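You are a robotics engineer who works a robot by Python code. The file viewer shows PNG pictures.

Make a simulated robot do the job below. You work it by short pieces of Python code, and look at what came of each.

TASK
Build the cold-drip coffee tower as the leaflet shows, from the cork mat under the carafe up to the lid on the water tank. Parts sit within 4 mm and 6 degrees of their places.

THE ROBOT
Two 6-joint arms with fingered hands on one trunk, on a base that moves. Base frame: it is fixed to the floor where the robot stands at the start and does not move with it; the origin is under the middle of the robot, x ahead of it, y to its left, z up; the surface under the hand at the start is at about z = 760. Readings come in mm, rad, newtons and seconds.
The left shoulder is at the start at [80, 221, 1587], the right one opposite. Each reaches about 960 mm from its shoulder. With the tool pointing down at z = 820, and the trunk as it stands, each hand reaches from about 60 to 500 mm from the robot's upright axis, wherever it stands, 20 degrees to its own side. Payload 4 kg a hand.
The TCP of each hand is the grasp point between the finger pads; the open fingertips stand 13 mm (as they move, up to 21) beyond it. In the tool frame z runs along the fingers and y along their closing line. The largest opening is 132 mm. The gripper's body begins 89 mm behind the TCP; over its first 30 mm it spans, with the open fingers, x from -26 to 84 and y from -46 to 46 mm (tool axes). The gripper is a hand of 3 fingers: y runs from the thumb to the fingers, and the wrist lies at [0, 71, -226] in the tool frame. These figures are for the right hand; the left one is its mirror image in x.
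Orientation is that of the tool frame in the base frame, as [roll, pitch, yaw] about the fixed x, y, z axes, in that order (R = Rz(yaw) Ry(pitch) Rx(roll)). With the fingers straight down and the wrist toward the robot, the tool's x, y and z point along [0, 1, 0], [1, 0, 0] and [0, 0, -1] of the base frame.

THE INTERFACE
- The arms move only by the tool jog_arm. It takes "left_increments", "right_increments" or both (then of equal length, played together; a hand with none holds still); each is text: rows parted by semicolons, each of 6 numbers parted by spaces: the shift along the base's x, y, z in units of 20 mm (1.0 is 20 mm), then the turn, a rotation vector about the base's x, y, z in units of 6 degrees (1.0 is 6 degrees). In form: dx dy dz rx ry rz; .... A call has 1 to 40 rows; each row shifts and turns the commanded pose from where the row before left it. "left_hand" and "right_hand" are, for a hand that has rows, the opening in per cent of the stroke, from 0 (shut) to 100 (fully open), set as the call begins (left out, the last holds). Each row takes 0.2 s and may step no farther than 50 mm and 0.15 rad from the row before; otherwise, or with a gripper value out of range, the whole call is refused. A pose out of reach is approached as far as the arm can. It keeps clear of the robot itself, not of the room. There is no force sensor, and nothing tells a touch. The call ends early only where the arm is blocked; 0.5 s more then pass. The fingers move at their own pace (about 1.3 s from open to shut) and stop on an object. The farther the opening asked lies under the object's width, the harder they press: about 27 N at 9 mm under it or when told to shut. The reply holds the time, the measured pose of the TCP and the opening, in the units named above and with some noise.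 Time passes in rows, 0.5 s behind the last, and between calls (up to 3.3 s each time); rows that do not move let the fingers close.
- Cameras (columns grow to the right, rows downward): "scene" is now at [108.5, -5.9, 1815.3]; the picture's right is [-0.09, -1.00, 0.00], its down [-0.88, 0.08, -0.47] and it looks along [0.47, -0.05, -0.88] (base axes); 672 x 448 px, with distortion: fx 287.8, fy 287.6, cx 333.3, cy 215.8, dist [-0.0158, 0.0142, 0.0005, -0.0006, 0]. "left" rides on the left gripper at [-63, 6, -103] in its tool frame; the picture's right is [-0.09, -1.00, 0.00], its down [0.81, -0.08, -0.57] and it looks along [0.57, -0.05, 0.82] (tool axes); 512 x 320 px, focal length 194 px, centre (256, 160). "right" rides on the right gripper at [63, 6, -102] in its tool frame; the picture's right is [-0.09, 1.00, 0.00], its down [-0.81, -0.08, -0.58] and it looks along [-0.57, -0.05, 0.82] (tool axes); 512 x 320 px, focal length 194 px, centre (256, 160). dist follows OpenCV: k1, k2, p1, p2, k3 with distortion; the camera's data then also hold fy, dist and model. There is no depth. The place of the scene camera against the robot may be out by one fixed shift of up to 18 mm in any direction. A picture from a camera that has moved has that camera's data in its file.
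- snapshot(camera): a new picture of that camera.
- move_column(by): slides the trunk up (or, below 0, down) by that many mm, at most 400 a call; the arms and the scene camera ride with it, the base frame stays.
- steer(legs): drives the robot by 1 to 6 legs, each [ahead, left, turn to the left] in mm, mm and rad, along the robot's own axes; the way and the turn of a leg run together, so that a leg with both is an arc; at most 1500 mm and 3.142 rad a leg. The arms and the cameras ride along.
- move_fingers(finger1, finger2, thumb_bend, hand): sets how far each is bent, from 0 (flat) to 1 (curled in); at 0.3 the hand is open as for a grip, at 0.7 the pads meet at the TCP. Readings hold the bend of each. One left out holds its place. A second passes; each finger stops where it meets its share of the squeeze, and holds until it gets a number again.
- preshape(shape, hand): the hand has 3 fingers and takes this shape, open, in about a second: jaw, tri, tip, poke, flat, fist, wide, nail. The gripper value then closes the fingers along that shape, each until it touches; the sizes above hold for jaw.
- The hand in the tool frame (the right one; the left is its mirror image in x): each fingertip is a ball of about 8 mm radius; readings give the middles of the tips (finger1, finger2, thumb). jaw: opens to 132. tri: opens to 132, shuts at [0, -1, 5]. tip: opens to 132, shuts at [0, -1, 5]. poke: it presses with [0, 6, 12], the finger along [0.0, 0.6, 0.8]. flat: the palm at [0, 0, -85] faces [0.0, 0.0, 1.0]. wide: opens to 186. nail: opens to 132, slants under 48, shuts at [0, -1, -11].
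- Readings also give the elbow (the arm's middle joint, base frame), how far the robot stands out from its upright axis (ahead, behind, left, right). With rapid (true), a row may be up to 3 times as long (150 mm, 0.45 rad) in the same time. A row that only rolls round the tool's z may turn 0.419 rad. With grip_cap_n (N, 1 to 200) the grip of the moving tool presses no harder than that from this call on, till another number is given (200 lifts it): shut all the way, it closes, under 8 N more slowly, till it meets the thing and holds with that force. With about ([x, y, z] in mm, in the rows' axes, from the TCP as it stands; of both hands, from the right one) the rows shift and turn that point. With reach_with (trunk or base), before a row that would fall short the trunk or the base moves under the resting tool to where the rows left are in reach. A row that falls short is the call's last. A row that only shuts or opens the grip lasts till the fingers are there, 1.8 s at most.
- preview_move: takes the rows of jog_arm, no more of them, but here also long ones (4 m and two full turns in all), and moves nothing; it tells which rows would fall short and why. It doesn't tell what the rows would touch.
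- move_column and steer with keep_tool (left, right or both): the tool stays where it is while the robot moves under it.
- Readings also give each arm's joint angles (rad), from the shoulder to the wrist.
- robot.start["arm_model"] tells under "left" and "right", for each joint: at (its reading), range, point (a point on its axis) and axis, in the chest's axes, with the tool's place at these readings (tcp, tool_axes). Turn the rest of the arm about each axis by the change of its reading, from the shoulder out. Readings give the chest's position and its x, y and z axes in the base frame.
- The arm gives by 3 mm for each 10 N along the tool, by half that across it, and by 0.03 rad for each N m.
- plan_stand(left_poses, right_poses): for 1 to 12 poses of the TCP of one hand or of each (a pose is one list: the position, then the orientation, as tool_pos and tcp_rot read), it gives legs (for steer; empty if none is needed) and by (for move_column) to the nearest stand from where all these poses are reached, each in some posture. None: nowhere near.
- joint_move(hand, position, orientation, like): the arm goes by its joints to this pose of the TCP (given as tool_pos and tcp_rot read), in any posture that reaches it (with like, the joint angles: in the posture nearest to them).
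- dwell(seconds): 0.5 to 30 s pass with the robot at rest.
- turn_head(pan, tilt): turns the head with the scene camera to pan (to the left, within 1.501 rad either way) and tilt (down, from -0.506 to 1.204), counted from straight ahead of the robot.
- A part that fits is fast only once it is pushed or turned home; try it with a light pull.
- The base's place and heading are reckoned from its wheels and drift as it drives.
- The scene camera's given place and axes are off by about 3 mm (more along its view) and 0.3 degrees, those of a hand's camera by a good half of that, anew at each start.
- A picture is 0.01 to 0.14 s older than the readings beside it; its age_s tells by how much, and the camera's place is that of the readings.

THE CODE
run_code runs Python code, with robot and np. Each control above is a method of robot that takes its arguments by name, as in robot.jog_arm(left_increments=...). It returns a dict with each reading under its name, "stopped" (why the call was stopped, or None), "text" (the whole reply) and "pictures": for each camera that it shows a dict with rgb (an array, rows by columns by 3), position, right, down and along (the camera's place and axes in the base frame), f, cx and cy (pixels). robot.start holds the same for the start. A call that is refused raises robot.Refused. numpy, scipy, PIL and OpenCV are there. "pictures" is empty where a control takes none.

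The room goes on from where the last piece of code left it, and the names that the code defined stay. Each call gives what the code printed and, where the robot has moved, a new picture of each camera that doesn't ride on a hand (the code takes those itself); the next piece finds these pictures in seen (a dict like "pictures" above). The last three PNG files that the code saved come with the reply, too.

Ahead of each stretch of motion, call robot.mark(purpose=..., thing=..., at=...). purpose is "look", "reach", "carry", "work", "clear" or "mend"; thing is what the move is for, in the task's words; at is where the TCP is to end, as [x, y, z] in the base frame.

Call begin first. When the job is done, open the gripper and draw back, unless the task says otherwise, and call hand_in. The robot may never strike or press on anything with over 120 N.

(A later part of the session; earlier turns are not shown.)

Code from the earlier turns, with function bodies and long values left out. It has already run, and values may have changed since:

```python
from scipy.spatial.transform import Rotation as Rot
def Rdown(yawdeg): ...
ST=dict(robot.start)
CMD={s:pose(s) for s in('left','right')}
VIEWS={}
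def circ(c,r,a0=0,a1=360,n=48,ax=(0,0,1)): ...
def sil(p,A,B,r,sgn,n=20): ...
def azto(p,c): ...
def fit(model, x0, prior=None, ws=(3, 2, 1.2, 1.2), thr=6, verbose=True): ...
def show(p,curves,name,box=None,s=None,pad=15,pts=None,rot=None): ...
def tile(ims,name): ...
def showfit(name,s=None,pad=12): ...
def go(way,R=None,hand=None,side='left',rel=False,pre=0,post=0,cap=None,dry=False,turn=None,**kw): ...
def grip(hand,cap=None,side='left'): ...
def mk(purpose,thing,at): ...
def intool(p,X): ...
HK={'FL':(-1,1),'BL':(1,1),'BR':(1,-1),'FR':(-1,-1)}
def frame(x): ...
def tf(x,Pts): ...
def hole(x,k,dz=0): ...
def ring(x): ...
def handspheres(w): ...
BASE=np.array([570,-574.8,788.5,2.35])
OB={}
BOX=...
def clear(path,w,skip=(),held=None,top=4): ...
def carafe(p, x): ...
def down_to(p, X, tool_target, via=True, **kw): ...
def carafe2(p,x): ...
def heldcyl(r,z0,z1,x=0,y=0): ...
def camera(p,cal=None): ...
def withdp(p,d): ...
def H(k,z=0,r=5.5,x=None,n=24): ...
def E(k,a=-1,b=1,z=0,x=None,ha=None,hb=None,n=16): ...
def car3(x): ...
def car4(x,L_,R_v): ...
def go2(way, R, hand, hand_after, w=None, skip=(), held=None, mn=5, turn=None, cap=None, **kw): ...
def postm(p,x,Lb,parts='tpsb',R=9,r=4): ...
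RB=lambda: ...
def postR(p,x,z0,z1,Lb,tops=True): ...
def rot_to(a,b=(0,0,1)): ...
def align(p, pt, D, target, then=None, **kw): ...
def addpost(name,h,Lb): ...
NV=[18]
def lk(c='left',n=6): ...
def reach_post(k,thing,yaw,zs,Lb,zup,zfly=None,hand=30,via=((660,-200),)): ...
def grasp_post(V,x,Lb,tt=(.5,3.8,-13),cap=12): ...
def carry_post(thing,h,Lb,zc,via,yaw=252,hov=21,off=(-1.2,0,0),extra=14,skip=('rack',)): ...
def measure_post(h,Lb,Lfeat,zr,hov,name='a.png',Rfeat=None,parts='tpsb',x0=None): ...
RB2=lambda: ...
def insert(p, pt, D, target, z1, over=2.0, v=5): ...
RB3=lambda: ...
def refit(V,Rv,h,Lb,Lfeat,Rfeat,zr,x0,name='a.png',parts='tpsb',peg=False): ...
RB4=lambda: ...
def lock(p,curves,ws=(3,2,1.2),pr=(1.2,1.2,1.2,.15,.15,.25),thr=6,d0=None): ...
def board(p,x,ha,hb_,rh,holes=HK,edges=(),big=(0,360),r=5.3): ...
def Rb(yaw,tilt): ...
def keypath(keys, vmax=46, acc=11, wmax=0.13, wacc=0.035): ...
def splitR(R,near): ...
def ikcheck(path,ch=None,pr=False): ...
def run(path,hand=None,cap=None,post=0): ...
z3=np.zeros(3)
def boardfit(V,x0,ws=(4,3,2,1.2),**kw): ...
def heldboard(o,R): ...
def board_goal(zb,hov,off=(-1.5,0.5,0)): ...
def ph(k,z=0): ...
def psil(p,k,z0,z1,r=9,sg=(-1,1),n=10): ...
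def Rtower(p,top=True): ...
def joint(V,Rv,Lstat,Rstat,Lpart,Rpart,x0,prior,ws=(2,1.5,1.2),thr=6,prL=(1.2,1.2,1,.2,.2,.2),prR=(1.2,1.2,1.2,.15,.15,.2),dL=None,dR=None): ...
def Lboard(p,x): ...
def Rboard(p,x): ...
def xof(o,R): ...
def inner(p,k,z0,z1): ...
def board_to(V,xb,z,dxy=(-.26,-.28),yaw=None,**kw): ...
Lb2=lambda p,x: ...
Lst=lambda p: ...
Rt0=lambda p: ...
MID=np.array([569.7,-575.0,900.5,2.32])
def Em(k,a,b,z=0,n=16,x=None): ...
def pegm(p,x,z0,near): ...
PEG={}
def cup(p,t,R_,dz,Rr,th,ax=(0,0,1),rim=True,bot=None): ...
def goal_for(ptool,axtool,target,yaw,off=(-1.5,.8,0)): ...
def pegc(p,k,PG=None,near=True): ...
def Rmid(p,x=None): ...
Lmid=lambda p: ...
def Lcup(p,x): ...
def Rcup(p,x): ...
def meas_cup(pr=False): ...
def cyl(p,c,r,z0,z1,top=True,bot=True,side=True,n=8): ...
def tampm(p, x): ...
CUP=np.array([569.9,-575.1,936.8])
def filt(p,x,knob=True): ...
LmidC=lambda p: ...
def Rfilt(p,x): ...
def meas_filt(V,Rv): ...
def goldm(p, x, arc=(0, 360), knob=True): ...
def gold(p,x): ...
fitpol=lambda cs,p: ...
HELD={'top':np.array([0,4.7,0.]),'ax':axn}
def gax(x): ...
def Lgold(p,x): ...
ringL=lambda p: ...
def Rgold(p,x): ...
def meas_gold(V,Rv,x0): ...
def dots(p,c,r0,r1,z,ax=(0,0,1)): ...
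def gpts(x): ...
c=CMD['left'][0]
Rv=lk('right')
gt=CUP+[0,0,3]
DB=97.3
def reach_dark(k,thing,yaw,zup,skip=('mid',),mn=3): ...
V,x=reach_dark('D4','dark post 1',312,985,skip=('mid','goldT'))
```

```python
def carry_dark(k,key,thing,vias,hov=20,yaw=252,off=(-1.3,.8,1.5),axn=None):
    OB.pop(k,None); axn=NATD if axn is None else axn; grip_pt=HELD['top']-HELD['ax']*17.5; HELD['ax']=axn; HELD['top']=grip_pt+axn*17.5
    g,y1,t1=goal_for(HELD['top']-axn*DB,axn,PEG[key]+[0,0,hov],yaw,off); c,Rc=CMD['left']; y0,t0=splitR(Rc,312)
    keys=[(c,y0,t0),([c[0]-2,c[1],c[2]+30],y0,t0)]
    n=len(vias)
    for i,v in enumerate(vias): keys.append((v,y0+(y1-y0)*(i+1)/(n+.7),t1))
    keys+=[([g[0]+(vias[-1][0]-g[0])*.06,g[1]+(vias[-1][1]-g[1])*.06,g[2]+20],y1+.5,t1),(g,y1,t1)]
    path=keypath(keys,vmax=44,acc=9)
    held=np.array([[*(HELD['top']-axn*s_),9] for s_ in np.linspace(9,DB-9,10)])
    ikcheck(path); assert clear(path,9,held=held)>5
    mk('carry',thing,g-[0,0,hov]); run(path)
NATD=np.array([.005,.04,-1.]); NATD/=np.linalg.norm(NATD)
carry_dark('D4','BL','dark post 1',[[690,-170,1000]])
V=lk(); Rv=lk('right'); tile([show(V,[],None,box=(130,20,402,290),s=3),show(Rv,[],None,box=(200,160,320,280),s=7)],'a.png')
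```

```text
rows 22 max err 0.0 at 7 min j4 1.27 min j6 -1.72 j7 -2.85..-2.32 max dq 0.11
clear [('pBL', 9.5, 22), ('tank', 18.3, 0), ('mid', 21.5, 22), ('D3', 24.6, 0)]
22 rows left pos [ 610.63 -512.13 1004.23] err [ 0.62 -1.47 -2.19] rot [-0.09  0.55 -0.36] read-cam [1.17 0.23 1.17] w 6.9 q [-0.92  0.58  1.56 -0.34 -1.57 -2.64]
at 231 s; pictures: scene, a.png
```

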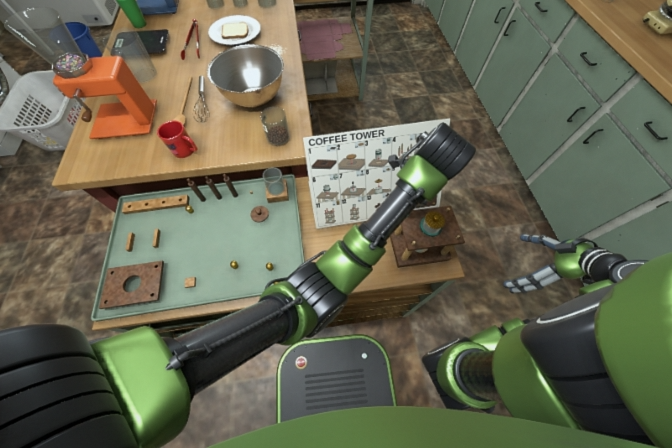

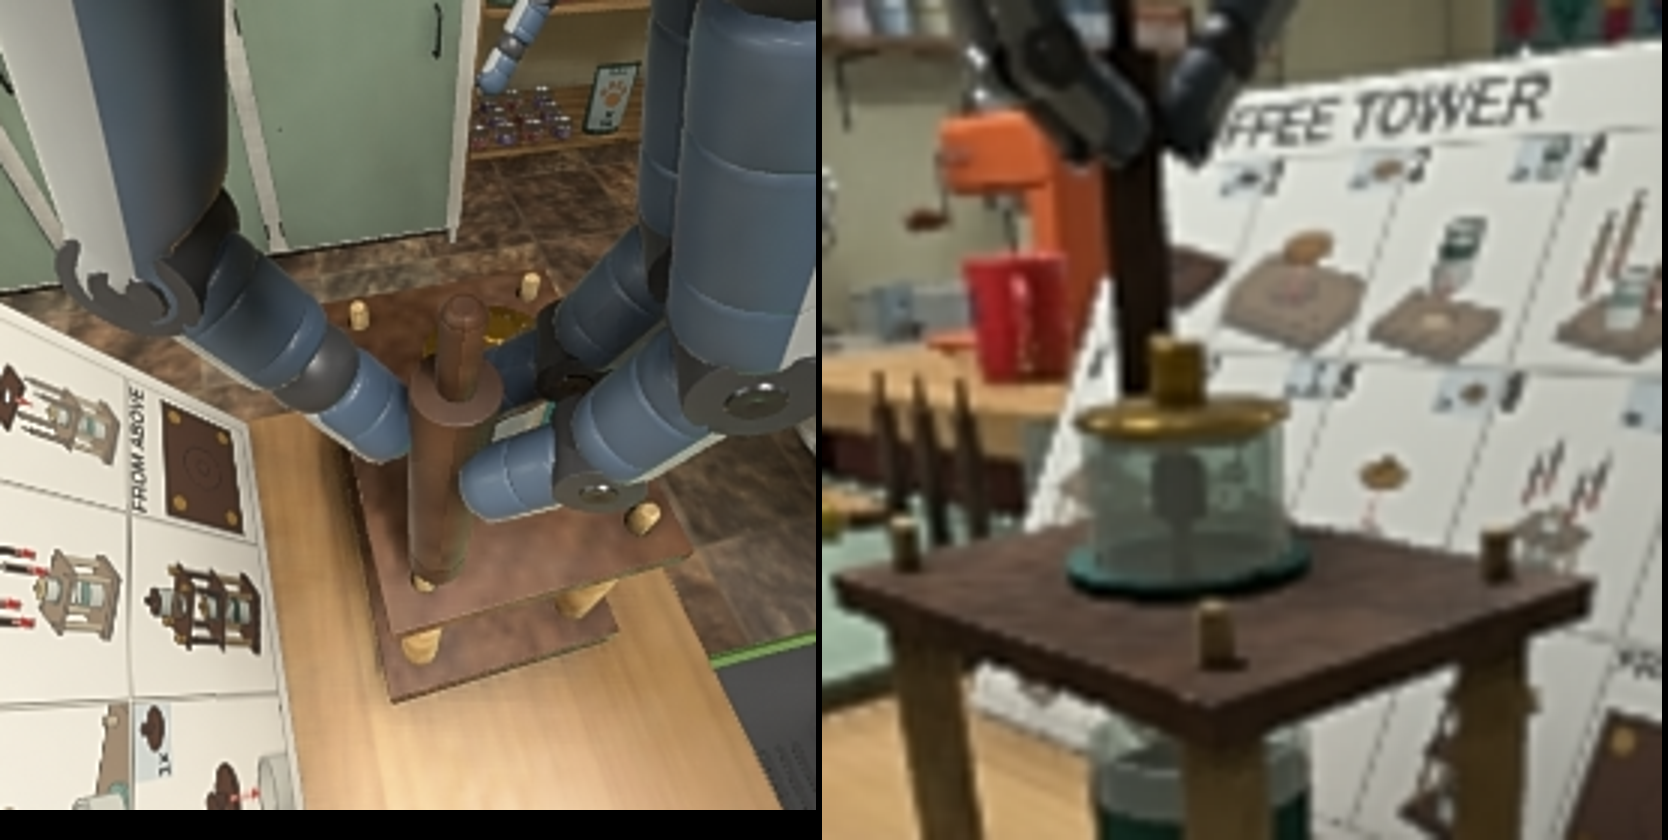

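```python
def pegf(p,k,PG=None):
    c=(PG or PEG)[k]; a=azto(p,c); return pegc(p,k,PG)+[circ(c+[0,0,0],4,a-50,a+50,6)]
def meas_dark(V,Rv,key,Lf,zr,x0=None,name='a.png',Rf=None,lockL=True):
    Rf=Rf or (lambda p:Rmid(p)+Rt0(p))
    lock(V,Lf(V),ws=(4,3,2,1.2),pr=(1.5,1.5,1.2,.2,.3,.2),thr=5); lock(Rv,Rf(Rv),ws=(2,1.5,1.2))
    if x0 is None: a=V['tR']@HELD['ax']; x0=[*(V['tcp']+V['tR']@HELD['top']),a[0]/a[2]*100,a[1]/a[2]*100]
    Lp=lambda p,x:[m[1] for m in postm(p,x,DB)]; Rp=lambda p,x:[m[1] for m in postR(p,x,zr[0],zr[1],DB)]
    x1=fit(lambda x:[(V,c) for c in Lp(V,x)],x0,prior=[4,4,1.5,4,4],ws=(4,3,2,1.2),thr=3)
    x=joint(V,Rv,Lf,Rf,Lp,Rp,x1,[4,4,2,4,4],dL=V['dp'],dR=Rv['dp'],ws=(1.5,1.2),thr=3)
    for y in(x1,x):
        ax=np.array([y[3]/100,y[4]/100,1]); foot=y[:3]-ax*DB; print('tool',intool(V,y[:3]),'foot-peg',foot-PEG[key],'lean deg',np.degrees(y[3:]/100),'ax tool',(ax@V['tR']*100))
    tile([show(V,Lp(V,x)+Lf(V),None,s=4,pad=8),show(Rv,Rp(Rv,x)+[circ(foot,9,n=12),circ(PEG[key]+[0,0,12],4,n=8)],None,s=7,pad=14)],name)
    HELD['top']=intool(V,x[:3]); HELD['ax']=ax/np.linalg.norm(ax)@V['tR']
    return foot,ax
LD={'BL':lambda p:pegc(p,'FL')+pegc(p,'BR')+pegc(p,'FR')+[Em('R',-.5,.5),Em('F',.8,.97,n=5),Em('L',-.9,-.75,n=4),Em('L',-.2,.3,n=6)]}
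foot,ax=meas_dark(V,Rv,'BL',LD['BL'],(-62,-32))
show(V,[circ(PEG['BL'],4,n=16),H('BL',x=MID,r=5.4),circ(foot,9,n=24),Em('L',-1,1,n=30),Em('B',0,1,n=20)],'b.png',s=8,pad=6)
```

```text
fit [-0.33  0.88  1.23 -0.03  0.05  0.11] n 114 of 115 med px 0.19
fit [ 0.73 -0.25 -0.99  0.   -0.2   0.06] n 161 of 175 med px 0.23
fit [ 608.46 -510.05 1018.95    0.97    0.61] n 86 of 90 med px 0.2
fit [  -0.79    1.28    1.02   -0.12   -0.01    0.19    0.82   -0.57   -1.62    0.1    -0.25    0.09  608.18 -509.8  1018.86    0.86    0.79] n 406 of 420 med px 0.2
tool [ -0.37   2.49 -13.47] foot-peg [-1.74 -0.15 21.15] lean deg [0.55 0.35] ax tool [  0.27   4.05 -99.92]
tool [ -0.52   2.83 -13.36] foot-peg [-1.91 -0.08 21.06] lean deg [0.49 0.46] ax tool [  0.13   4.21 -99.92]
at 231 s; pictures: a.png, b.png
```

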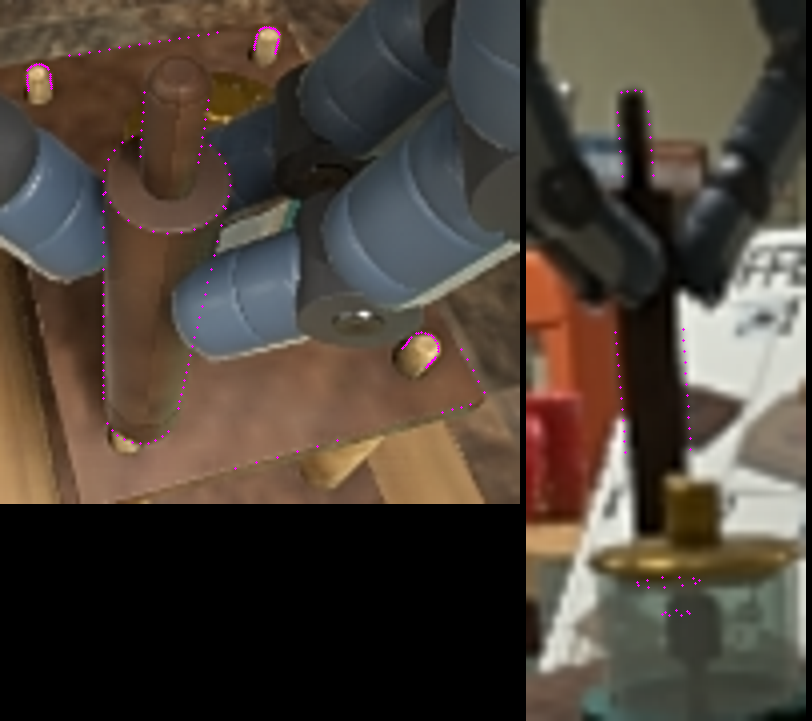

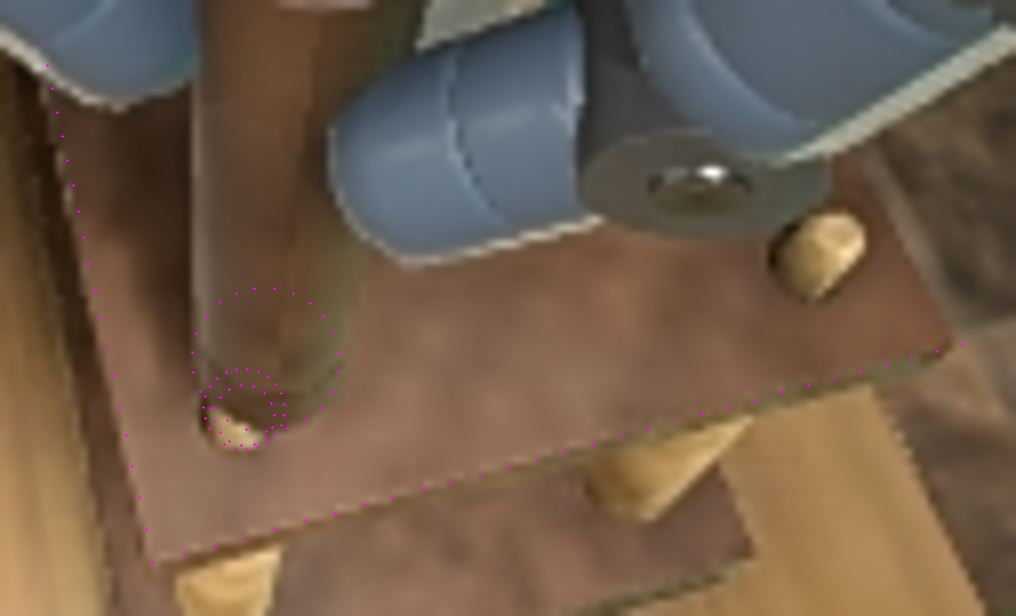

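```python
align(V,foot+[-.3,-.1,0],rot_to(ax),PEG['BL']+[0,0,14.5],vmax=3,acc=3)
LD['BL']=lambda p:pegc(p,'FL')+pegc(p,'BR')+pegc(p,'FR')+[Em('R',-.5,.5),Em('B',.5,.97,n=12),Em('L',.3,.97,n=10)]
V=lk(); Rv=lk('right'); foot,ax=meas_dark(V,Rv,'BL',LD['BL'],(-58,-32))
show(V,[circ(PEG['BL'],4,n=16),H('BL',x=MID,r=5.4),circ(foot,9,n=24),Em('L',-1,1,n=30),Em('B',0,1,n=20)],'b.png',s=8,pad=6)
```

```text
shift [ 1.5  -0.48 -6.54] turn [ 0.46 -0.49  0.  ]
3 rows left pos [ 612.74 -512.8   997.09] err [ 1.23 -1.66 -2.8 ] rot [-0.09  0.53 -0.35] read-cam [-0.04  0.7   1.81] w 6.8 q [-0.92  0.58  1.54 -0.35 -1.56 -2.64]
fit [-2.79  3.8  -0.27 -0.81 -0.13  0.4 ] n 119 of 122 med px 0.19
fit [ 0.47 -0.18 -1.1   0.02 -0.19  0.03] n 159 of 175 med px 0.2
fit [ 608.56 -509.35 1010.91   -0.22    1.29] n 85 of 90 med px 0.25
fit [  -2.26    2.96    0.68   -0.55   -0.1     0.28    0.84   -0.24   -1.32   -0.02   -0.25    0.12  609.05 -509.35 1012.25   -0.08    1.04] n 410 of 427 med px 0.22
tool [ -0.65   3.26 -12.48] foot-peg [-0.5  -0.12 13.11] lean deg [-0.12  0.74] ax tool [ -0.39   4.4  -99.91]
tool [ -0.8    2.84 -13.84] foot-peg [-0.13  0.12 14.45] lean deg [-0.05  0.6 ] ax tool [ -0.19   4.2  -99.92]
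at 232 s; pictures: scene, a.png, b.png
```

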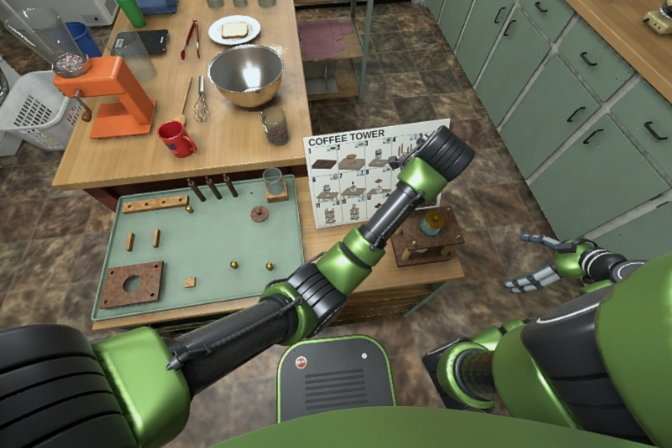

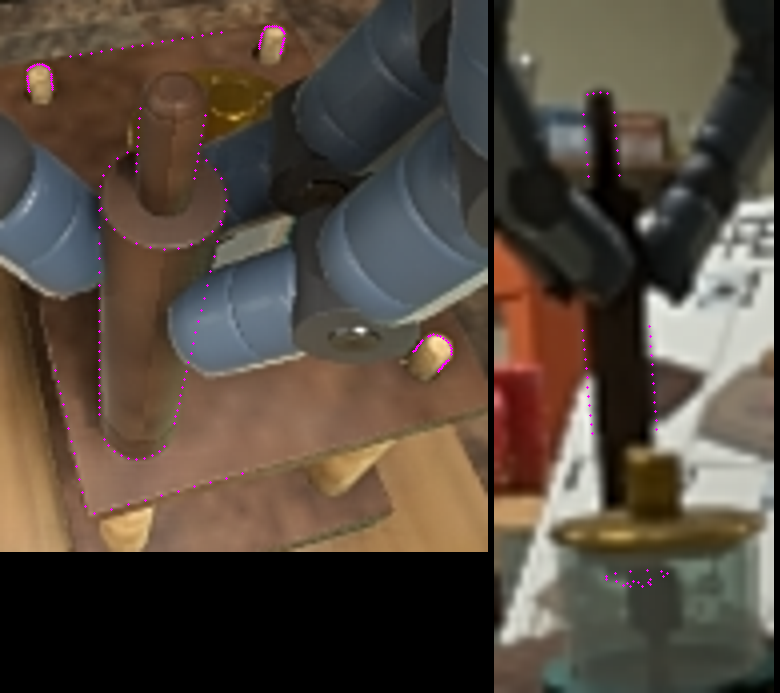

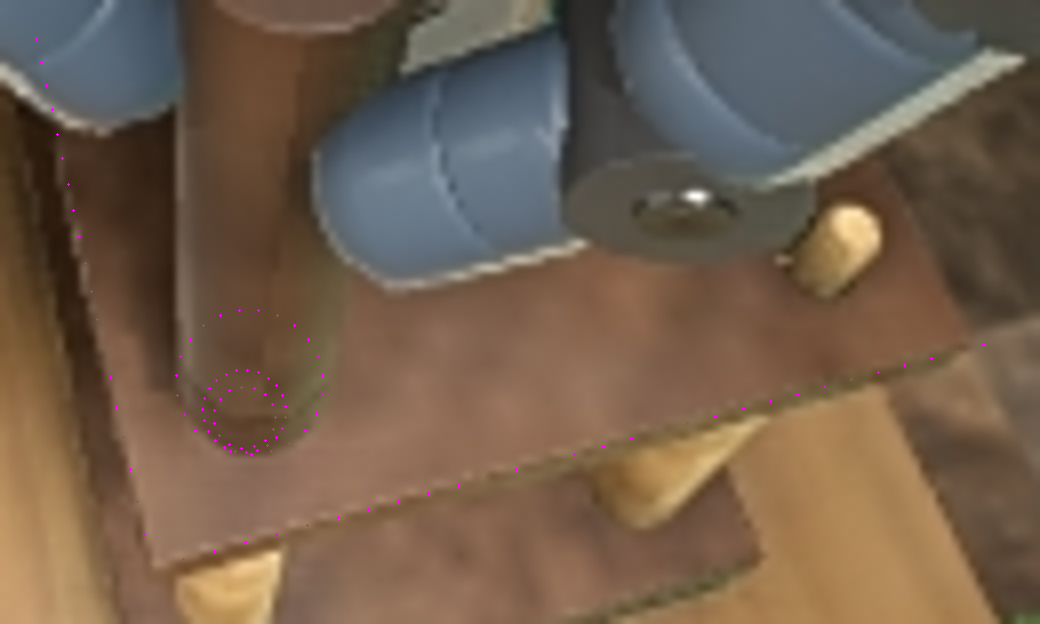

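```python
c=CMD['left'][0]; top0=HELD['top'].copy()
go([c+[.5,0,-1.2],c+[.5,0,-16.5]],rel=True,vmax=4,acc=2,blend=.5)
V=lk(); Rv=lk('right'); foot,ax=meas_dark(V,Rv,'BL',LD['BL'],(-45,-32)); print(HELD['top']-top0)
```

```text
6 rows left pos [ 613.64 -513.03  983.47] err [ 1.63 -1.89  0.08] rot [-0.21  0.37 -0.35] read-cam [-0.64  0.23 -0.37] w 7.0 q [-0.92  0.56  1.52 -0.35 -1.52 -2.63]
fit [-2.97  1.96  0.06 -0.18 -0.12  0.38] n 118 of 122 med px 0.17
fit [ 0.56 -0.35 -1.02  0.01 -0.25  0.09] n 158 of 175 med px 0.21
fit [ 609.38 -510.27  997.61   -0.01    0.18] n 86 of 90 med px 0.19
fit [  -2.32    1.69    0.31   -0.09    0.04    0.34    0.83   -0.82   -1.46    0.01   -0.37    0.23  609.8  -510.3   998.      0.29    0.06] n 407 of 427 med px 0.2
tool [ -0.55   3.08 -13.62] foot-peg [ 0.12  0.05 -0.19] lean deg [-0.01  0.1 ] ax tool [  0.03   4.02 -99.92]
tool [ -0.65   2.68 -14.03] foot-peg [0.25 0.13 0.2 ] lean deg [0.17 0.04] ax tool [  0.04   3.7  -99.93]
[ 0.15 -0.16 -0.19]
at 234 s; pictures: scene, a.png
```

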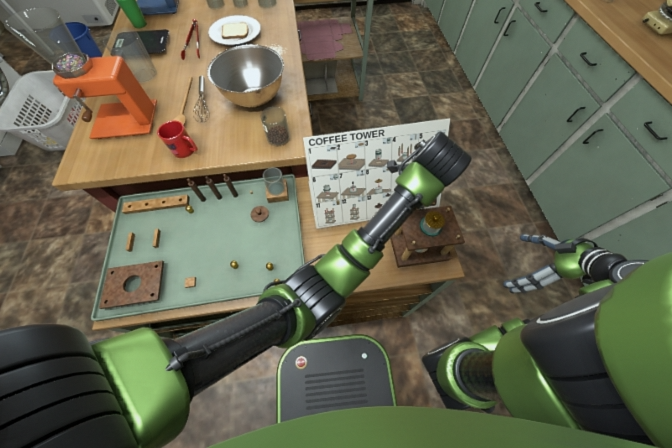

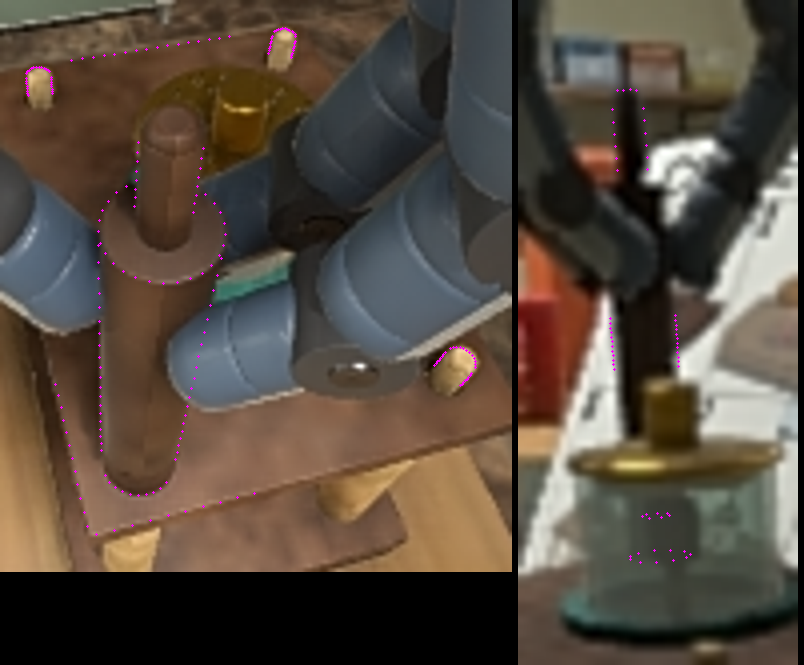

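```python
mk('clear','dark post 1',CMD['left'][0]); grip(30)
V=lk(); Rv=lk('right'); foot,ax=meas_dark(V,Rv,'BL',LD['BL'],(-40,-5)); DP={'BL':foot+ax*DB}; addpost('dBL',PEG['BL'],DB)
Rb_=lambda p:[E('F',-.45,.5),E('R',-.45,.5),E('R',.8,.97,n=4),E('F',-.97,-.85,n=3),E('B',-.97,-.88,n=3),E('L',-.95,-.8,n=3)]+psil(p,'FL',5,30)+psil(p,'BR',5,30)+psil(p,'FR',5,30)
def shelf_vs_base(Rv):
    q=dict(Rv); q.pop('dp',None); lock(q,Rb_(q),ws=(2,1.5,1.2),pr=(1,1,1,.1,.1,.15))
    x=fit(lambda x:[(q,c) for c in Rmid(q,x)[:7]],MID,prior=[3,3,.3,1],ws=(2,1.5,1.2)); print('shelf-base',x-BASE); return x
for v in (VIEWS['R%d'%NV[0]],VIEWS['R86'],VIEWS['R78']): shelf_vs_base(v)
```

```text
left pos [ 613.32 -512.31  981.28] err [ 1.31 -1.17 -2.11] rot [-0.19  0.46 -0.31] read-cam [0.78 0.21 0.22] w 39.7 q [-0.92  0.56  1.52 -0.35 -1.52 -2.62]
[[-11.6, 28.0, 5.0], [12.1, 27.7, 4.9], [0.1, -28.9, 3.9]]
fit [-3.52 -1.04  4.75  0.85 -0.41  0.45] n 113 of 122 med px 0.15
fit [ 0.39 -0.29 -1.57  0.06 -0.32  0.07] n 157 of 175 med px 0.2
fit [ 608.38 -511.04 1001.25   -0.96   -1.43] n 89 of 90 med px 0.19
fit [  -3.3    -1.25    4.91    0.92   -0.37    0.43    0.74   -0.84   -2.15    0.14   -0.39    0.18  608.58 -510.98 1001.65   -0.81   -1.45] n 405 of 427 med px 0.21
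tool [ -0.38   3.56 -15.99] foot-peg [0.04 0.85 3.45] lean deg [-0.55 -0.82] ax tool [ -0.01   4.45 -99.92]
tool [ -0.5    3.41 -16.39] foot-peg [0.1  0.92 3.85] lean deg [-0.46 -0.83] ax tool [ -0.04   4.3  -99.92]
Traceback (most recent call last):
  File "code103", line 8, in <module>
    for v in (VIEWS['R%d'%NV[0]],VIEWS['R86'],VIEWS['R78']): shelf_vs_base(v)
                                              ~~~~~^^^^^^^
KeyError: 'R78'
at 235 s; pictures: scene, a.png
```

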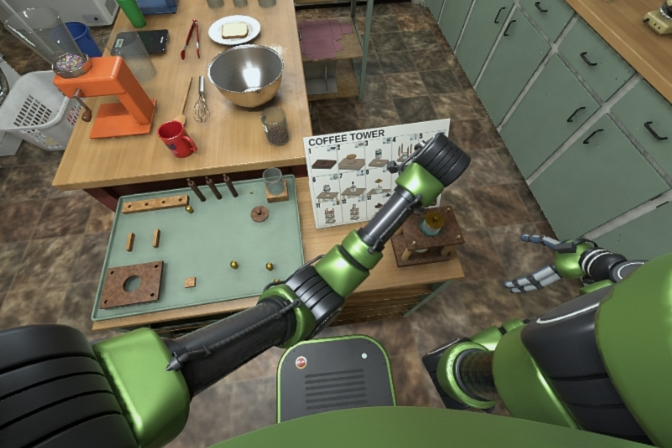

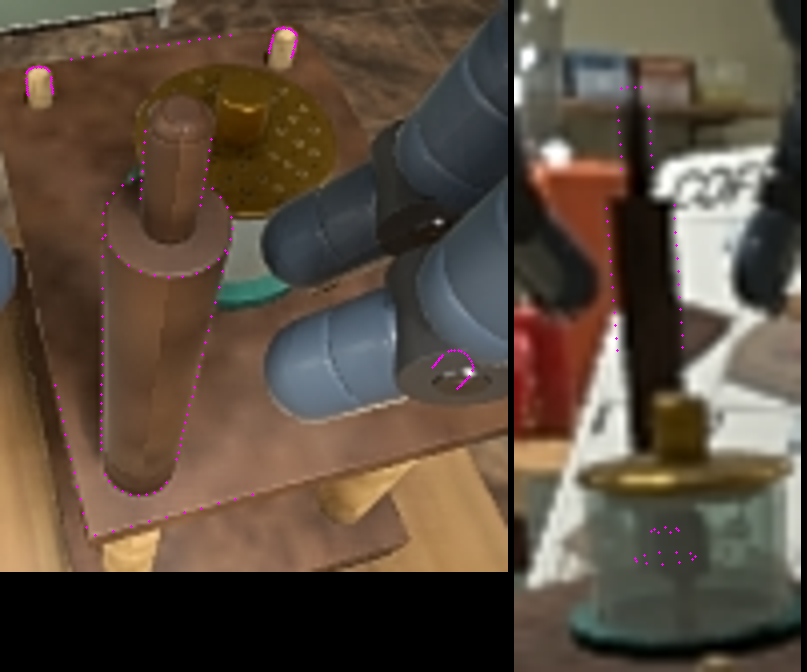

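```python
def meas_dark(V,Rv,key,Lf,zr,x0=None,name='a.png',Rf=None):
    Rf=Rf or (lambda p:Rmid(p)+Rt0(p)); prL=(.8,.8,.5,.07,.1,.1); prR=(.6,.6,.4,.04,.04,.06)
    lock(V,Lf(V),ws=(4,3,2,1.2),pr=prL,thr=5); lock(Rv,Rf(Rv),ws=(2,1.5,1.2),pr=prR)
    if x0 is None: a=V['tR']@HELD['ax']; x0=[*(V['tcp']+V['tR']@HELD['top']),a[0]/a[2]*100,a[1]/a[2]*100]
    Lp=lambda p,x:[m[1] for m in postm(p,x,DB)]; Rp=lambda p,x:[m[1] for m in postR(p,x,zr[0],zr[1],DB)]
    x1=fit(lambda x:[(V,c) for c in Lp(V,x)],x0,prior=[4,4,1.5,4,4],ws=(4,3,2,1.2),thr=3)
    x=joint(V,Rv,Lf,Rf,Lp,Rp,x1,[4,4,2,4,4],dL=V['dp'],dR=Rv['dp'],ws=(1.5,1.2),thr=3,prL=prL,prR=prR)
    for y in(x1,x):
        ax=np.array([y[3]/100,y[4]/100,1]); foot=y[:3]-ax*DB; print('tool',intool(V,y[:3]),'foot-peg',foot-PEG[key],'lean deg',np.degrees(y[3:]/100),'ax tool',(ax@V['tR']*100))
    tile([show(V,Lp(V,x)+Lf(V),None,s=4,pad=8),show(Rv,Rp(Rv,x)+[circ(foot,9,n=12),circ(PEG[key]+[0,0,12],4,n=8)],None,s=7,pad=14)],name)
    HELD['top']=intool(V,x[:3]); HELD['ax']=ax/np.linalg.norm(ax)@V['tR']
    return foot,ax
foot,ax=meas_dark(V,Rv,'BL',lambda p:pegc(p,'BR')+pegc(p,'FR')+[Em('R',-.5,.5),Em('B',.4,.97,n=12),Em('B',-.7,-.2,n=8),Em('L',.3,.97,n=10)],(-40,-5),x0=[*(PEG['BL']+[0,0,DB]),0,0]); DP={'BL':foot+ax*DB}
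Rs_=[k for k in VIEWS if k[0]=='R']; print(Rs_[-12:])
for k in Rs_[-12:]: print(k,end=' '); shelf_vs_base(VIEWS[k])
```

```text
fit [-2.36  0.86  1.02  0.01 -0.03  0.41] n 97 of 102 med px 0.19
fit [ 0.21 -0.03 -1.08  0.   -0.27  0.01] n 157 of 175 med px 0.21
fit [ 608.93 -510.41  998.54   -0.3     0.04] n 89 of 90 med px 0.2
fit [  -2.23    0.79    1.02    0.02   -0.02    0.38    0.19   -0.25   -1.17    0.     -0.31    0.05  608.98 -510.55  998.37   -0.29   -0.03] n 389 of 407 med px 0.22
tool [ -0.33   3.49 -16.13] foot-peg [-0.04  0.04  0.74] lean deg [-0.17  0.02] ax tool [  0.07   4.37 -99.9 ]
tool [ -0.22   3.4  -15.98] foot-peg [-0.01 -0.02  0.57] lean deg [-0.17 -0.02] ax tool [  0.13   4.34 -99.91]
['R73', 'R75', 'R77', 'R82', 'R84', 'R86', 'R90', 'R92', 'R96', 'R98', 'R100', 'R102']
R73 fit [ 0.35 -0.56  0.28 -0.05 -0.1  -0.01] n 99 of 105 med px 0.11
fit [ 570.07 -574.63  900.66    2.16] n 51 of 54 med px 0.19
shelf-base [  0.07   0.17 112.16  -0.19]
R75 fit [ 0.58 -0.7   0.21 -0.04 -0.09 -0.  ] n 100 of 105 med px 0.12
fit [ 570.24 -574.54  900.68    2.13] n 52 of 54 med px 0.19
shelf-base [  0.24   0.26 112.18  -0.22]
R77 fit [ 0.31 -0.58  0.43 -0.04 -0.09 -0.01] n 101 of 105 med px 0.12
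fit [ 570.67 -574.2   900.54    2.49] n 50 of 54 med px 0.15
shelf-base [  0.67   0.6  112.04   0.14]
R82 fit [ 0.27 -0.68  0.31 -0.05 -0.12 -0.01] n 101 of 105 med px 0.11
fit [ 570.03 -574.69  900.75    2.18] n 51 of 54 med px 0.11
shelf-base [  0.03   0.11 112.25  -0.17]
R84 fit [ 0.4  -0.67  0.47 -0.06 -0.08 -0.01] n 101 of 105 med px 0.18
fit [ 570.1  -574.62  900.72    2.12] n 51 of 54 med px 0.12
shelf-base [  0.1    0.18 112.22  -0.23]
R86 fit [ 0.36 -0.61  0.39 -0.04 -0.06 -0.01] n 100 of 105 med px 0.19
fit [ 570.17 -574.65  900.66    2.13] n 51 of 54 med px 0.1
shelf-base [  0.17   0.15 112.16  -0.22]
R90 fit [ 0.29 -0.83  0.4  -0.05 -0.08 -0.02] n 101 of 105 med px 0.19
fit [ 570.08 -574.74  900.82    2.15] n 51 of 54 med px 0.19
shelf-base [  0.08   0.06 112.32  -0.2 ]
R92 fit [ 1.03 -0.31 -0.15  0.   -0.05  0.09] n 100 of 105 med px 0.11
fit [ 571.71 -574.3   900.39    2.19] n 51 of 54 med px 0.19
shelf-base [  1.71   0.5  111.89  -0.16]
R96 fit [ 1.3  -0.25 -0.26 -0.   -0.03  0.11] n 96 of 105 med px 0.12
fit [ 571.26 -573.55  900.33    1.8 ] n 52 of 54 med px 0.27
shelf-base [  1.26   1.25 111.83  -0.55]
R98 fit [ 1.22 -0.21 -0.41  0.01 -0.03  0.1 ] n 96 of 105 med px 0.11
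fit [ 571.16 -573.67  900.35    1.91] n 51 of 54 med px 0.23
shelf-base [  1.16   1.13 111.85  -0.44]
R100 fit [ 0.64 -0.29  0.04  0.   -0.07  0.06] n 93 of 105 med px 0.1
fit [ 571.3  -573.94  900.47    1.94] n 52 of 54 med px 0.22
shelf-base [  1.3    0.86 111.97  -0.41]
R102 fit [ 1.07 -0.13 -0.26  0.01 -0.06  0.09] n 93 of 105 med px 0.11
fit [ 572.   -573.21  900.01    2.2 ] n 51 of 54 med px 0.19
shelf-base [  2.     1.59 111.51  -0.15]
at 235 s; pictures: a.png
```

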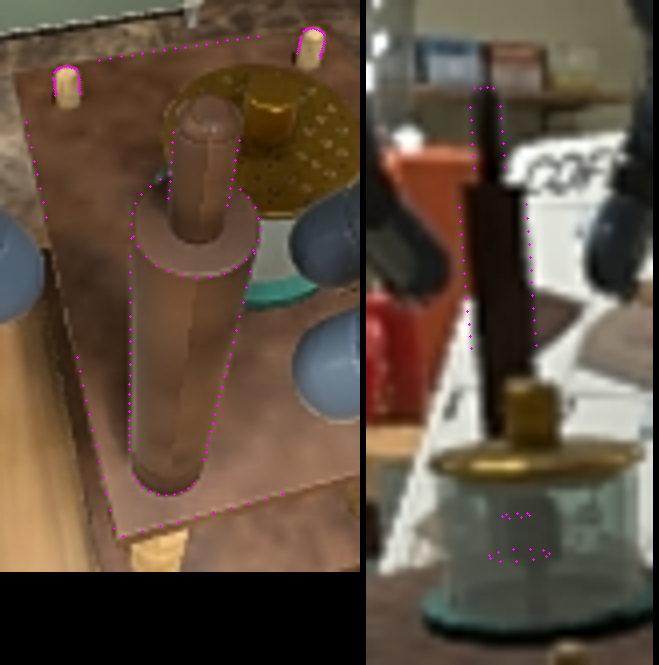

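```python
old=MID.copy(); MID=np.array([571.1,-574.3,900.5,2.05])
def carry_frame(Pt): o,R_=frame(old); return tf(MID,(Pt-o)@R_)[0]
PEG={k:carry_frame(v) for k,v in PEG.items()}; DP={k:carry_frame(v) for k,v in DP.items()}; CUP=carry_frame(CUP)
Vs=[VIEWS['L97'],VIEWS['L99'],VIEWS['L101']]
edg=[[Em('R',-.5,.5),Em('B',.5,.97,n=12),Em('L',.3,.97,n=10),Em('F',.75,.97,n=5),Em('L',-.95,-.7,n=5)]]*2+[[Em('R',-.5,.5),Em('B',.4,.97,n=12),Em('B',-.9,-.2,n=10),Em('L',.3,.97,n=10),Em('F',-.95,-.5,n=8)]]
ims=[]
for v,e_ in zip(Vs,edg):
    lock(v,e_,ws=(3,2,1.2),pr=(.8,.8,.4,.06,.08,.1),thr=4)
    for k in (('FL',) if v is not Vs[2] else ())+('BR','FR'):
        x=fit(lambda x:pegm(v,x,MID[2],True),[*PEG[k][:2],12],prior=[1.5,1.5,.1],ws=(2,1.5,1.2),verbose=False); print(v['name'],k,'vs PEG',x[:2]-PEG[k][:2],'vs hole',x[:2]-hole(MID,k)[:2])
    ims.append(show(v,e_+[H(k,x=MID,r=5.4,n=12) for k in HK],None,s=4,pad=8))
tile(ims[1:],'a.png')
```

```text
fit [-0.07 -0.67 -0.05  0.02  0.   -0.27] n 38 of 48 med px 0.27
L97 FL vs PEG [ 0.06 -1.4 ] vs hole [ 0.04 -1.31]
L97 BR vs PEG [-0.7   0.74] vs hole [0.1 0.6]
L97 FR vs PEG [0.09 1.26] vs hole [-0.12  0.53]
fit [-0.5  -2.85  0.62  0.77  0.05 -0.18] n 45 of 48 med px 0.27
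L99 FL vs PEG [-0.59 -1.87] vs hole [-0.61 -1.78]
L99 BR vs PEG [-0.78  0.64] vs hole [0.02 0.5 ]
L99 FR vs PEG [0.51 1.21] vs hole [0.29 0.48]
fit [-0.24  0.86 -0.    0.01 -0.01 -0.28] n 55 of 56 med px 0.18
L101 BR vs PEG [-1.26  1.06] vs hole [-0.46  0.92]
L101 FR vs PEG [-0.8   1.23] vs hole [-1.01  0.51]
at 235 s; pictures: a.png
```

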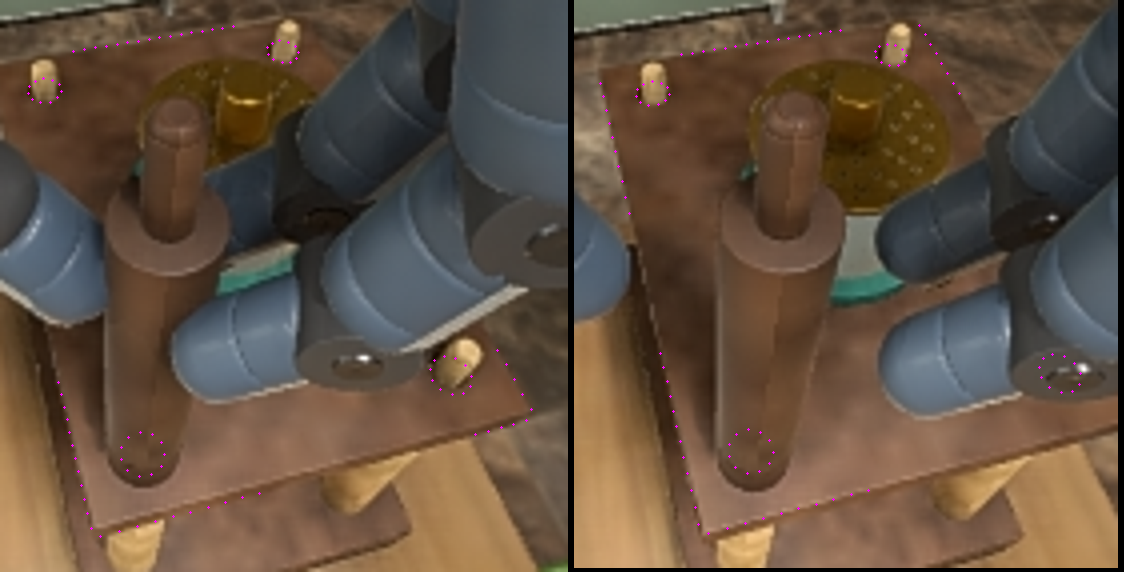

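```python
PEG['BR']=hole(MID,'BR')+[.1,.4,0]; PEG['FR']=hole(MID,'FR')+[-.3,.2,0]; PEG['FL']=hole(MID,'FL')+[-.1,-.6,0]
addpost('dBL',PEG['BL'],DB); BOX['mid']=([*MID[:2],895.5,MID[3]],[58,78,5])
V,x=reach_dark('D3','dark post 2',314,1048)
```

```text
rows 22 max err 0.0 at 8 min j4 1.35 min j6 -1.86 j7 -2.74..-2.41 max dq 0.12
clear [('dBL', 12.0, 0), ('D3', 15.6, 22), ('D2', 27.7, 22), ('table', 40.1, 22)]
22 rows left pos [816.35  14.17 882.58] err [ 0.52 -0.27 -2.72] rot [-0.4   0.14 -0.45] read-cam [0.95 0.43 1.02] w 40.2 q [ 0.04  0.47  1.36 -0.45 -1.31 -2.42]
fit [815.7   10.79 863.01] n 84 of 90 med px 0.11
in tool [ 1.93  2.67 19.59]
at 240 s; pictures: scene, a.png
```

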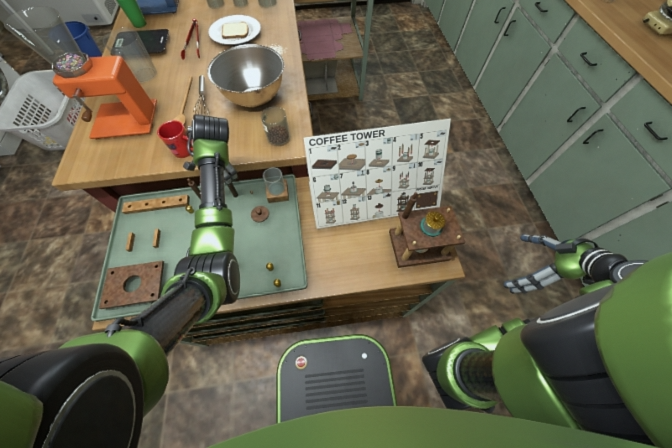

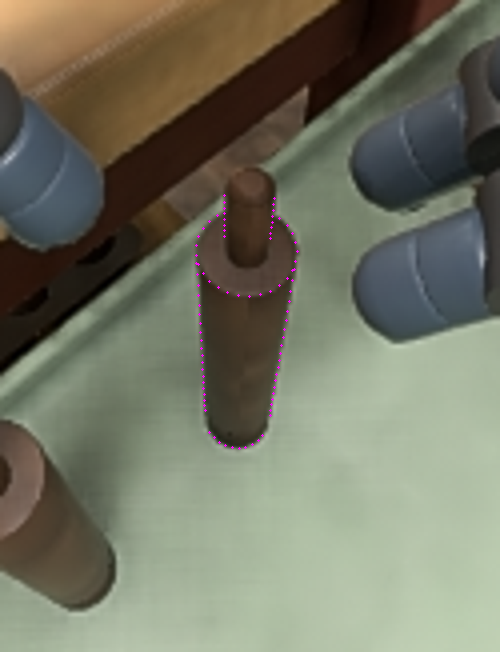

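```python
grasp_post(V,x,DB,tt=(0,3.2,-13)); assert 5<ST['left_width']<13
carry_dark('D3','BR','dark post 2',[[660,-150,1010],[555,-470,1066],[565,-590,1068]],hov=50)
V=lk(); Rv=lk('right'); tile([show(V,[],None,box=(130,20,402,290),s=3),show(Rv,[],None,box=(180,150,320,310),s=5)],'a.png')
```

```text
d [  1.63  -1.27 -32.58]
5 rows left pos [817.81  12.9  850.68] err [ 0.34 -0.27 -2.04] rot [-0.41  0.02 -0.4 ] read-cam [ 1.49 -0.8  -0.18] w 40.2 q [ 0.04  0.46  1.28 -0.46 -1.23 -2.38]
left pos [817.92  12.86 850.4 ] err [ 0.45 -0.31 -2.31] rot [-0.42  0.   -0.42] read-cam [ 1.48 -0.76 -0.1 ] w 9.3 q [ 0.04  0.46  1.28 -0.46 -1.23 -2.38]
[[-12.4, 15.5, 5.5], [12.0, 9.9, 4.0], [0.7, -9.7, 2.8]]
fit [814.57  11.08 863.7   -2.1   -1.01] n 84 of 90 med px 0.11
in tool {'top': array([ -0.95,   3.73, -13.28]), 'ax': array([-0.  ,  0.03, -1.  ])} lean [-1.2  -0.58]
rows 27 max err 2.8 at 14 min j4 1.02 min j6 -2.01 j7 -2.60..-2.33 max dq 0.13
clear [('D2', 23.8, 0), ('table', 27.2, 0), ('goldT', 30.6, 20), ('pBR', 39.5, 27)]
27 rows left pos [ 618.25 -637.73 1032.98] err [ 1.19 -2.27 -2.9 ] rot [-0.04  0.55 -0.05] read-cam [0.95 3.93 0.62] w 8.5 q [-1.02  0.92  1.03 -0.41 -1.43 -2.48]
at 250 s; pictures: scene, a.png
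```

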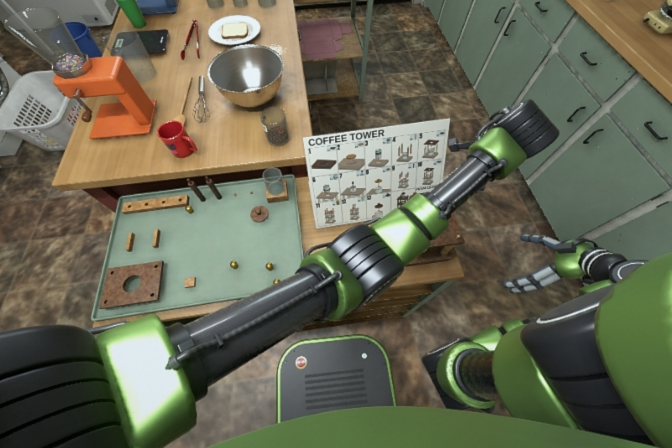

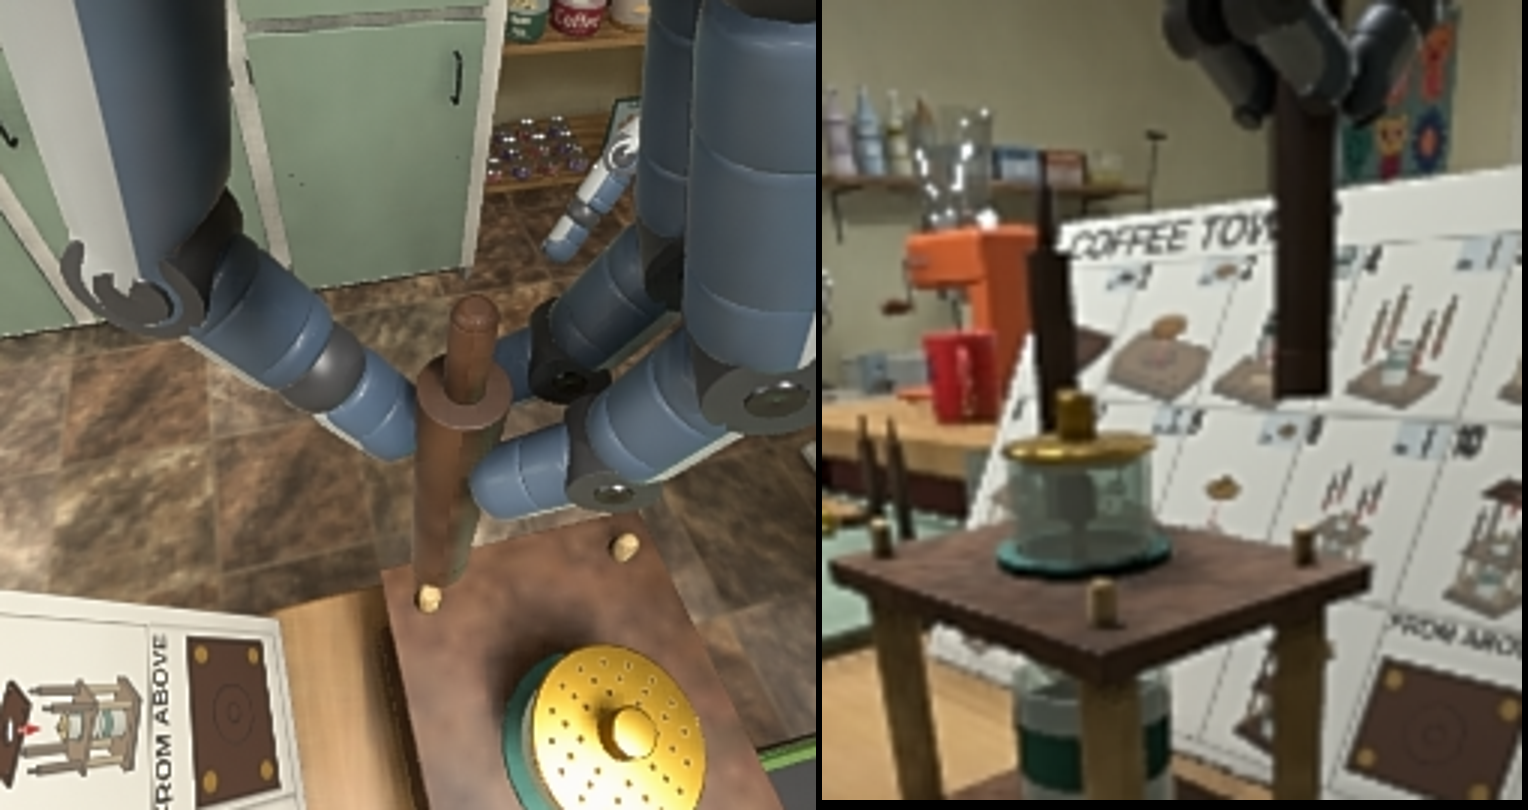

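```python
LD['BR']=lambda p:[Em('B',-.97,-.1),Em('F',-.85,-.1),Em('R',.8,.97,n=4),Em('R',-.95,.1,n=12)]
foot,ax=meas_dark(V,Rv,'BR',LD['BR'],(-93,-35))
def pegfit(V,Rv,k,useR=True):
    def m(x):
        c=np.array([x[0],x[1],MID[2]]); out=pegm(V,x,MID[2],True)+[(V,circ(c+[0,0,.5],4,azto(V,c)-50,azto(V,c)+50,8))]
        if useR: out+=[(Rv,sil(Rv,c+[0,0,6],c+[0,0,10],4,s_,5)) for s_ in(-1,1)]
        return out
    x=fit(m,[*PEG[k][:2],12],prior=[1.5,1.5,.1],ws=(2,1.5,1.2)); print(k,'vs PEG',x[:2]-PEG[k][:2],'vs hole',x[:2]-hole(MID,k)[:2]); return np.array([x[0],x[1],MID[2]])
pb=pegfit(V,Rv,'BR'); showfit('b.png',pad=8); pegfit(V,Rv,'BR',False); pf=pegfit(V,Rv,'FR',False)
GP=fit(lambda x:[(V,circ([x[0],x[1],CUP[2]+1.5],x[2]))],[*CUP[:2],25.6],ws=(3,2,1.2)); print('plate vs shelf',GP[:2]-MID[:2])
```

```text
fit [-0.77  1.99  1.19  0.    0.04 -0.24] n 46 of 48 med px 0.16
fit [ 0.57 -0.25  0.04 -0.01 -0.03 -0.01] n 158 of 175 med px 0.21
fit [ 614.05 -632.88 1048.52    0.59    0.62] n 87 of 90 med px 0.19
fit [  -0.76    2.      1.18   -0.01    0.04   -0.26    0.57   -0.21    0.07   -0.02   -0.04   -0.    614.07 -632.82 1048.64    0.5     0.72] n 328 of 353 med px 0.2
tool [ -1.55   4.53 -14.14] foot-peg [-1.92  0.88 50.72] lean deg [0.34 0.36] ax tool [  0.13   4.58 -99.9 ]
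tool [ -1.6    4.54 -14.26] foot-peg [-1.81  0.84 50.84] lean deg [0.29 0.41] ax tool [  0.07   4.7  -99.89]
fit [ 614.77 -634.14   11.96] n 46 of 46 med px 0.21
BR vs PEG [-0.62  0.22] vs hole [-0.52  0.62]
fit [ 614.78 -633.97   11.96] n 36 of 36 med px 0.21
BR vs PEG [-0.61  0.39] vs hole [-0.51  0.79]
fit [ 530.84 -637.25   12.  ] n 36 of 36 med px 0.09
FR vs PEG [-0.2   0.31] vs hole [-0.5   0.51]
fit [ 571.64 -574.23   25.4 ] n 48 of 48 med px 0.1
plate vs shelf [0.54 0.07]
at 250 s; pictures: a.png, b.png
```

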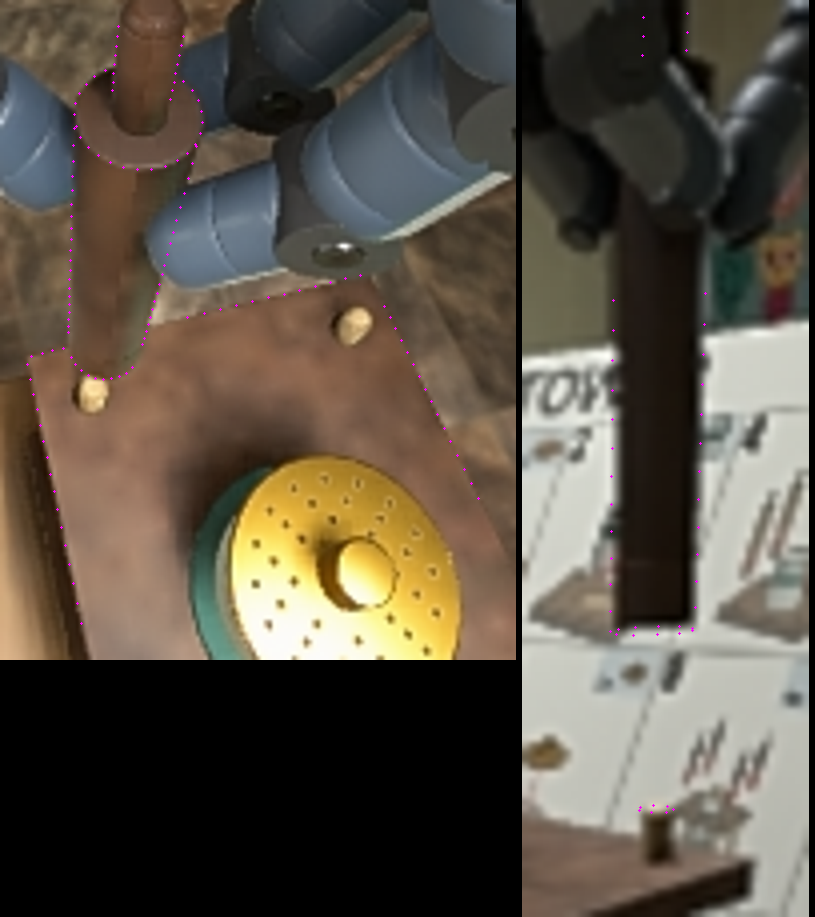

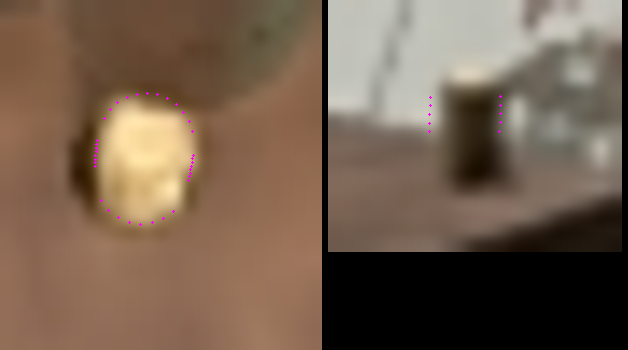

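```python
PEG['BR']=np.array([615.0,-634.3,900.5]); PEG['FR']=pf
def down_over(V,foot,ax,tgt,**kw):
    D=rot_to(ax); d=np.array(tgt)+D@(V['tcp']-foot)-V['tcp']; c,Rc=CMD['left']; print('shift',d,'turn',np.degrees(Rot.from_matrix(D).as_rotvec()))
    return go([c+[d[0],d[1],d[2]*.45],c+d],D@Rc,rel=True,vmax=12,acc=4,rspan=(0,.5))
down_over(V,foot,ax,PEG['BR']+[0,0,14.5])
V=lk(); Rv=lk('right'); foot,ax=meas_dark(V,Rv,'BR',LD['BR'],(-93,-35))
```

```text
shift [  1.01  -1.37 -36.34] turn [ 0.41 -0.29  0.  ]
6 rows left pos [ 618.62 -637.53  997.56] err [ 0.56 -0.7  -1.99] rot [ 0.09  0.36 -0.13] read-cam [ 0.68  1.23 -0.06] w 8.5 q [-1.03  0.89  0.96 -0.42 -1.35 -2.44]
fit [-0.98 -3.3   0.02 -0.    0.01 -0.08] n 45 of 48 med px 0.2
fit [ 0.78 -0.1  -0.01 -0.01 -0.02  0.  ] n 160 of 175 med px 0.2
fit [ 614.36 -638.3  1011.73   -0.21   -0.38] n 87 of 90 med px 0.19
fit [  -1.91    2.38   -0.41   -0.68   -0.02    0.91    0.81   -0.22   -0.01   -0.01   -0.03    0.01  614.52 -633.92 1012.21   -0.14    0.74] n 335 of 353 med px 0.2
tool [  2.69   3.25 -13.73] foot-peg [-0.43 -3.63 13.93] lean deg [-0.12 -0.22] ax tool [  1.25   4.09 -99.91]
tool [ -1.54   4.42 -14.21] foot-peg [-0.34 -0.34 14.41] lean deg [-0.08  0.42] ax tool [  0.16   4.36 -99.91]
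at 252 s; pictures: scene, a.png
```

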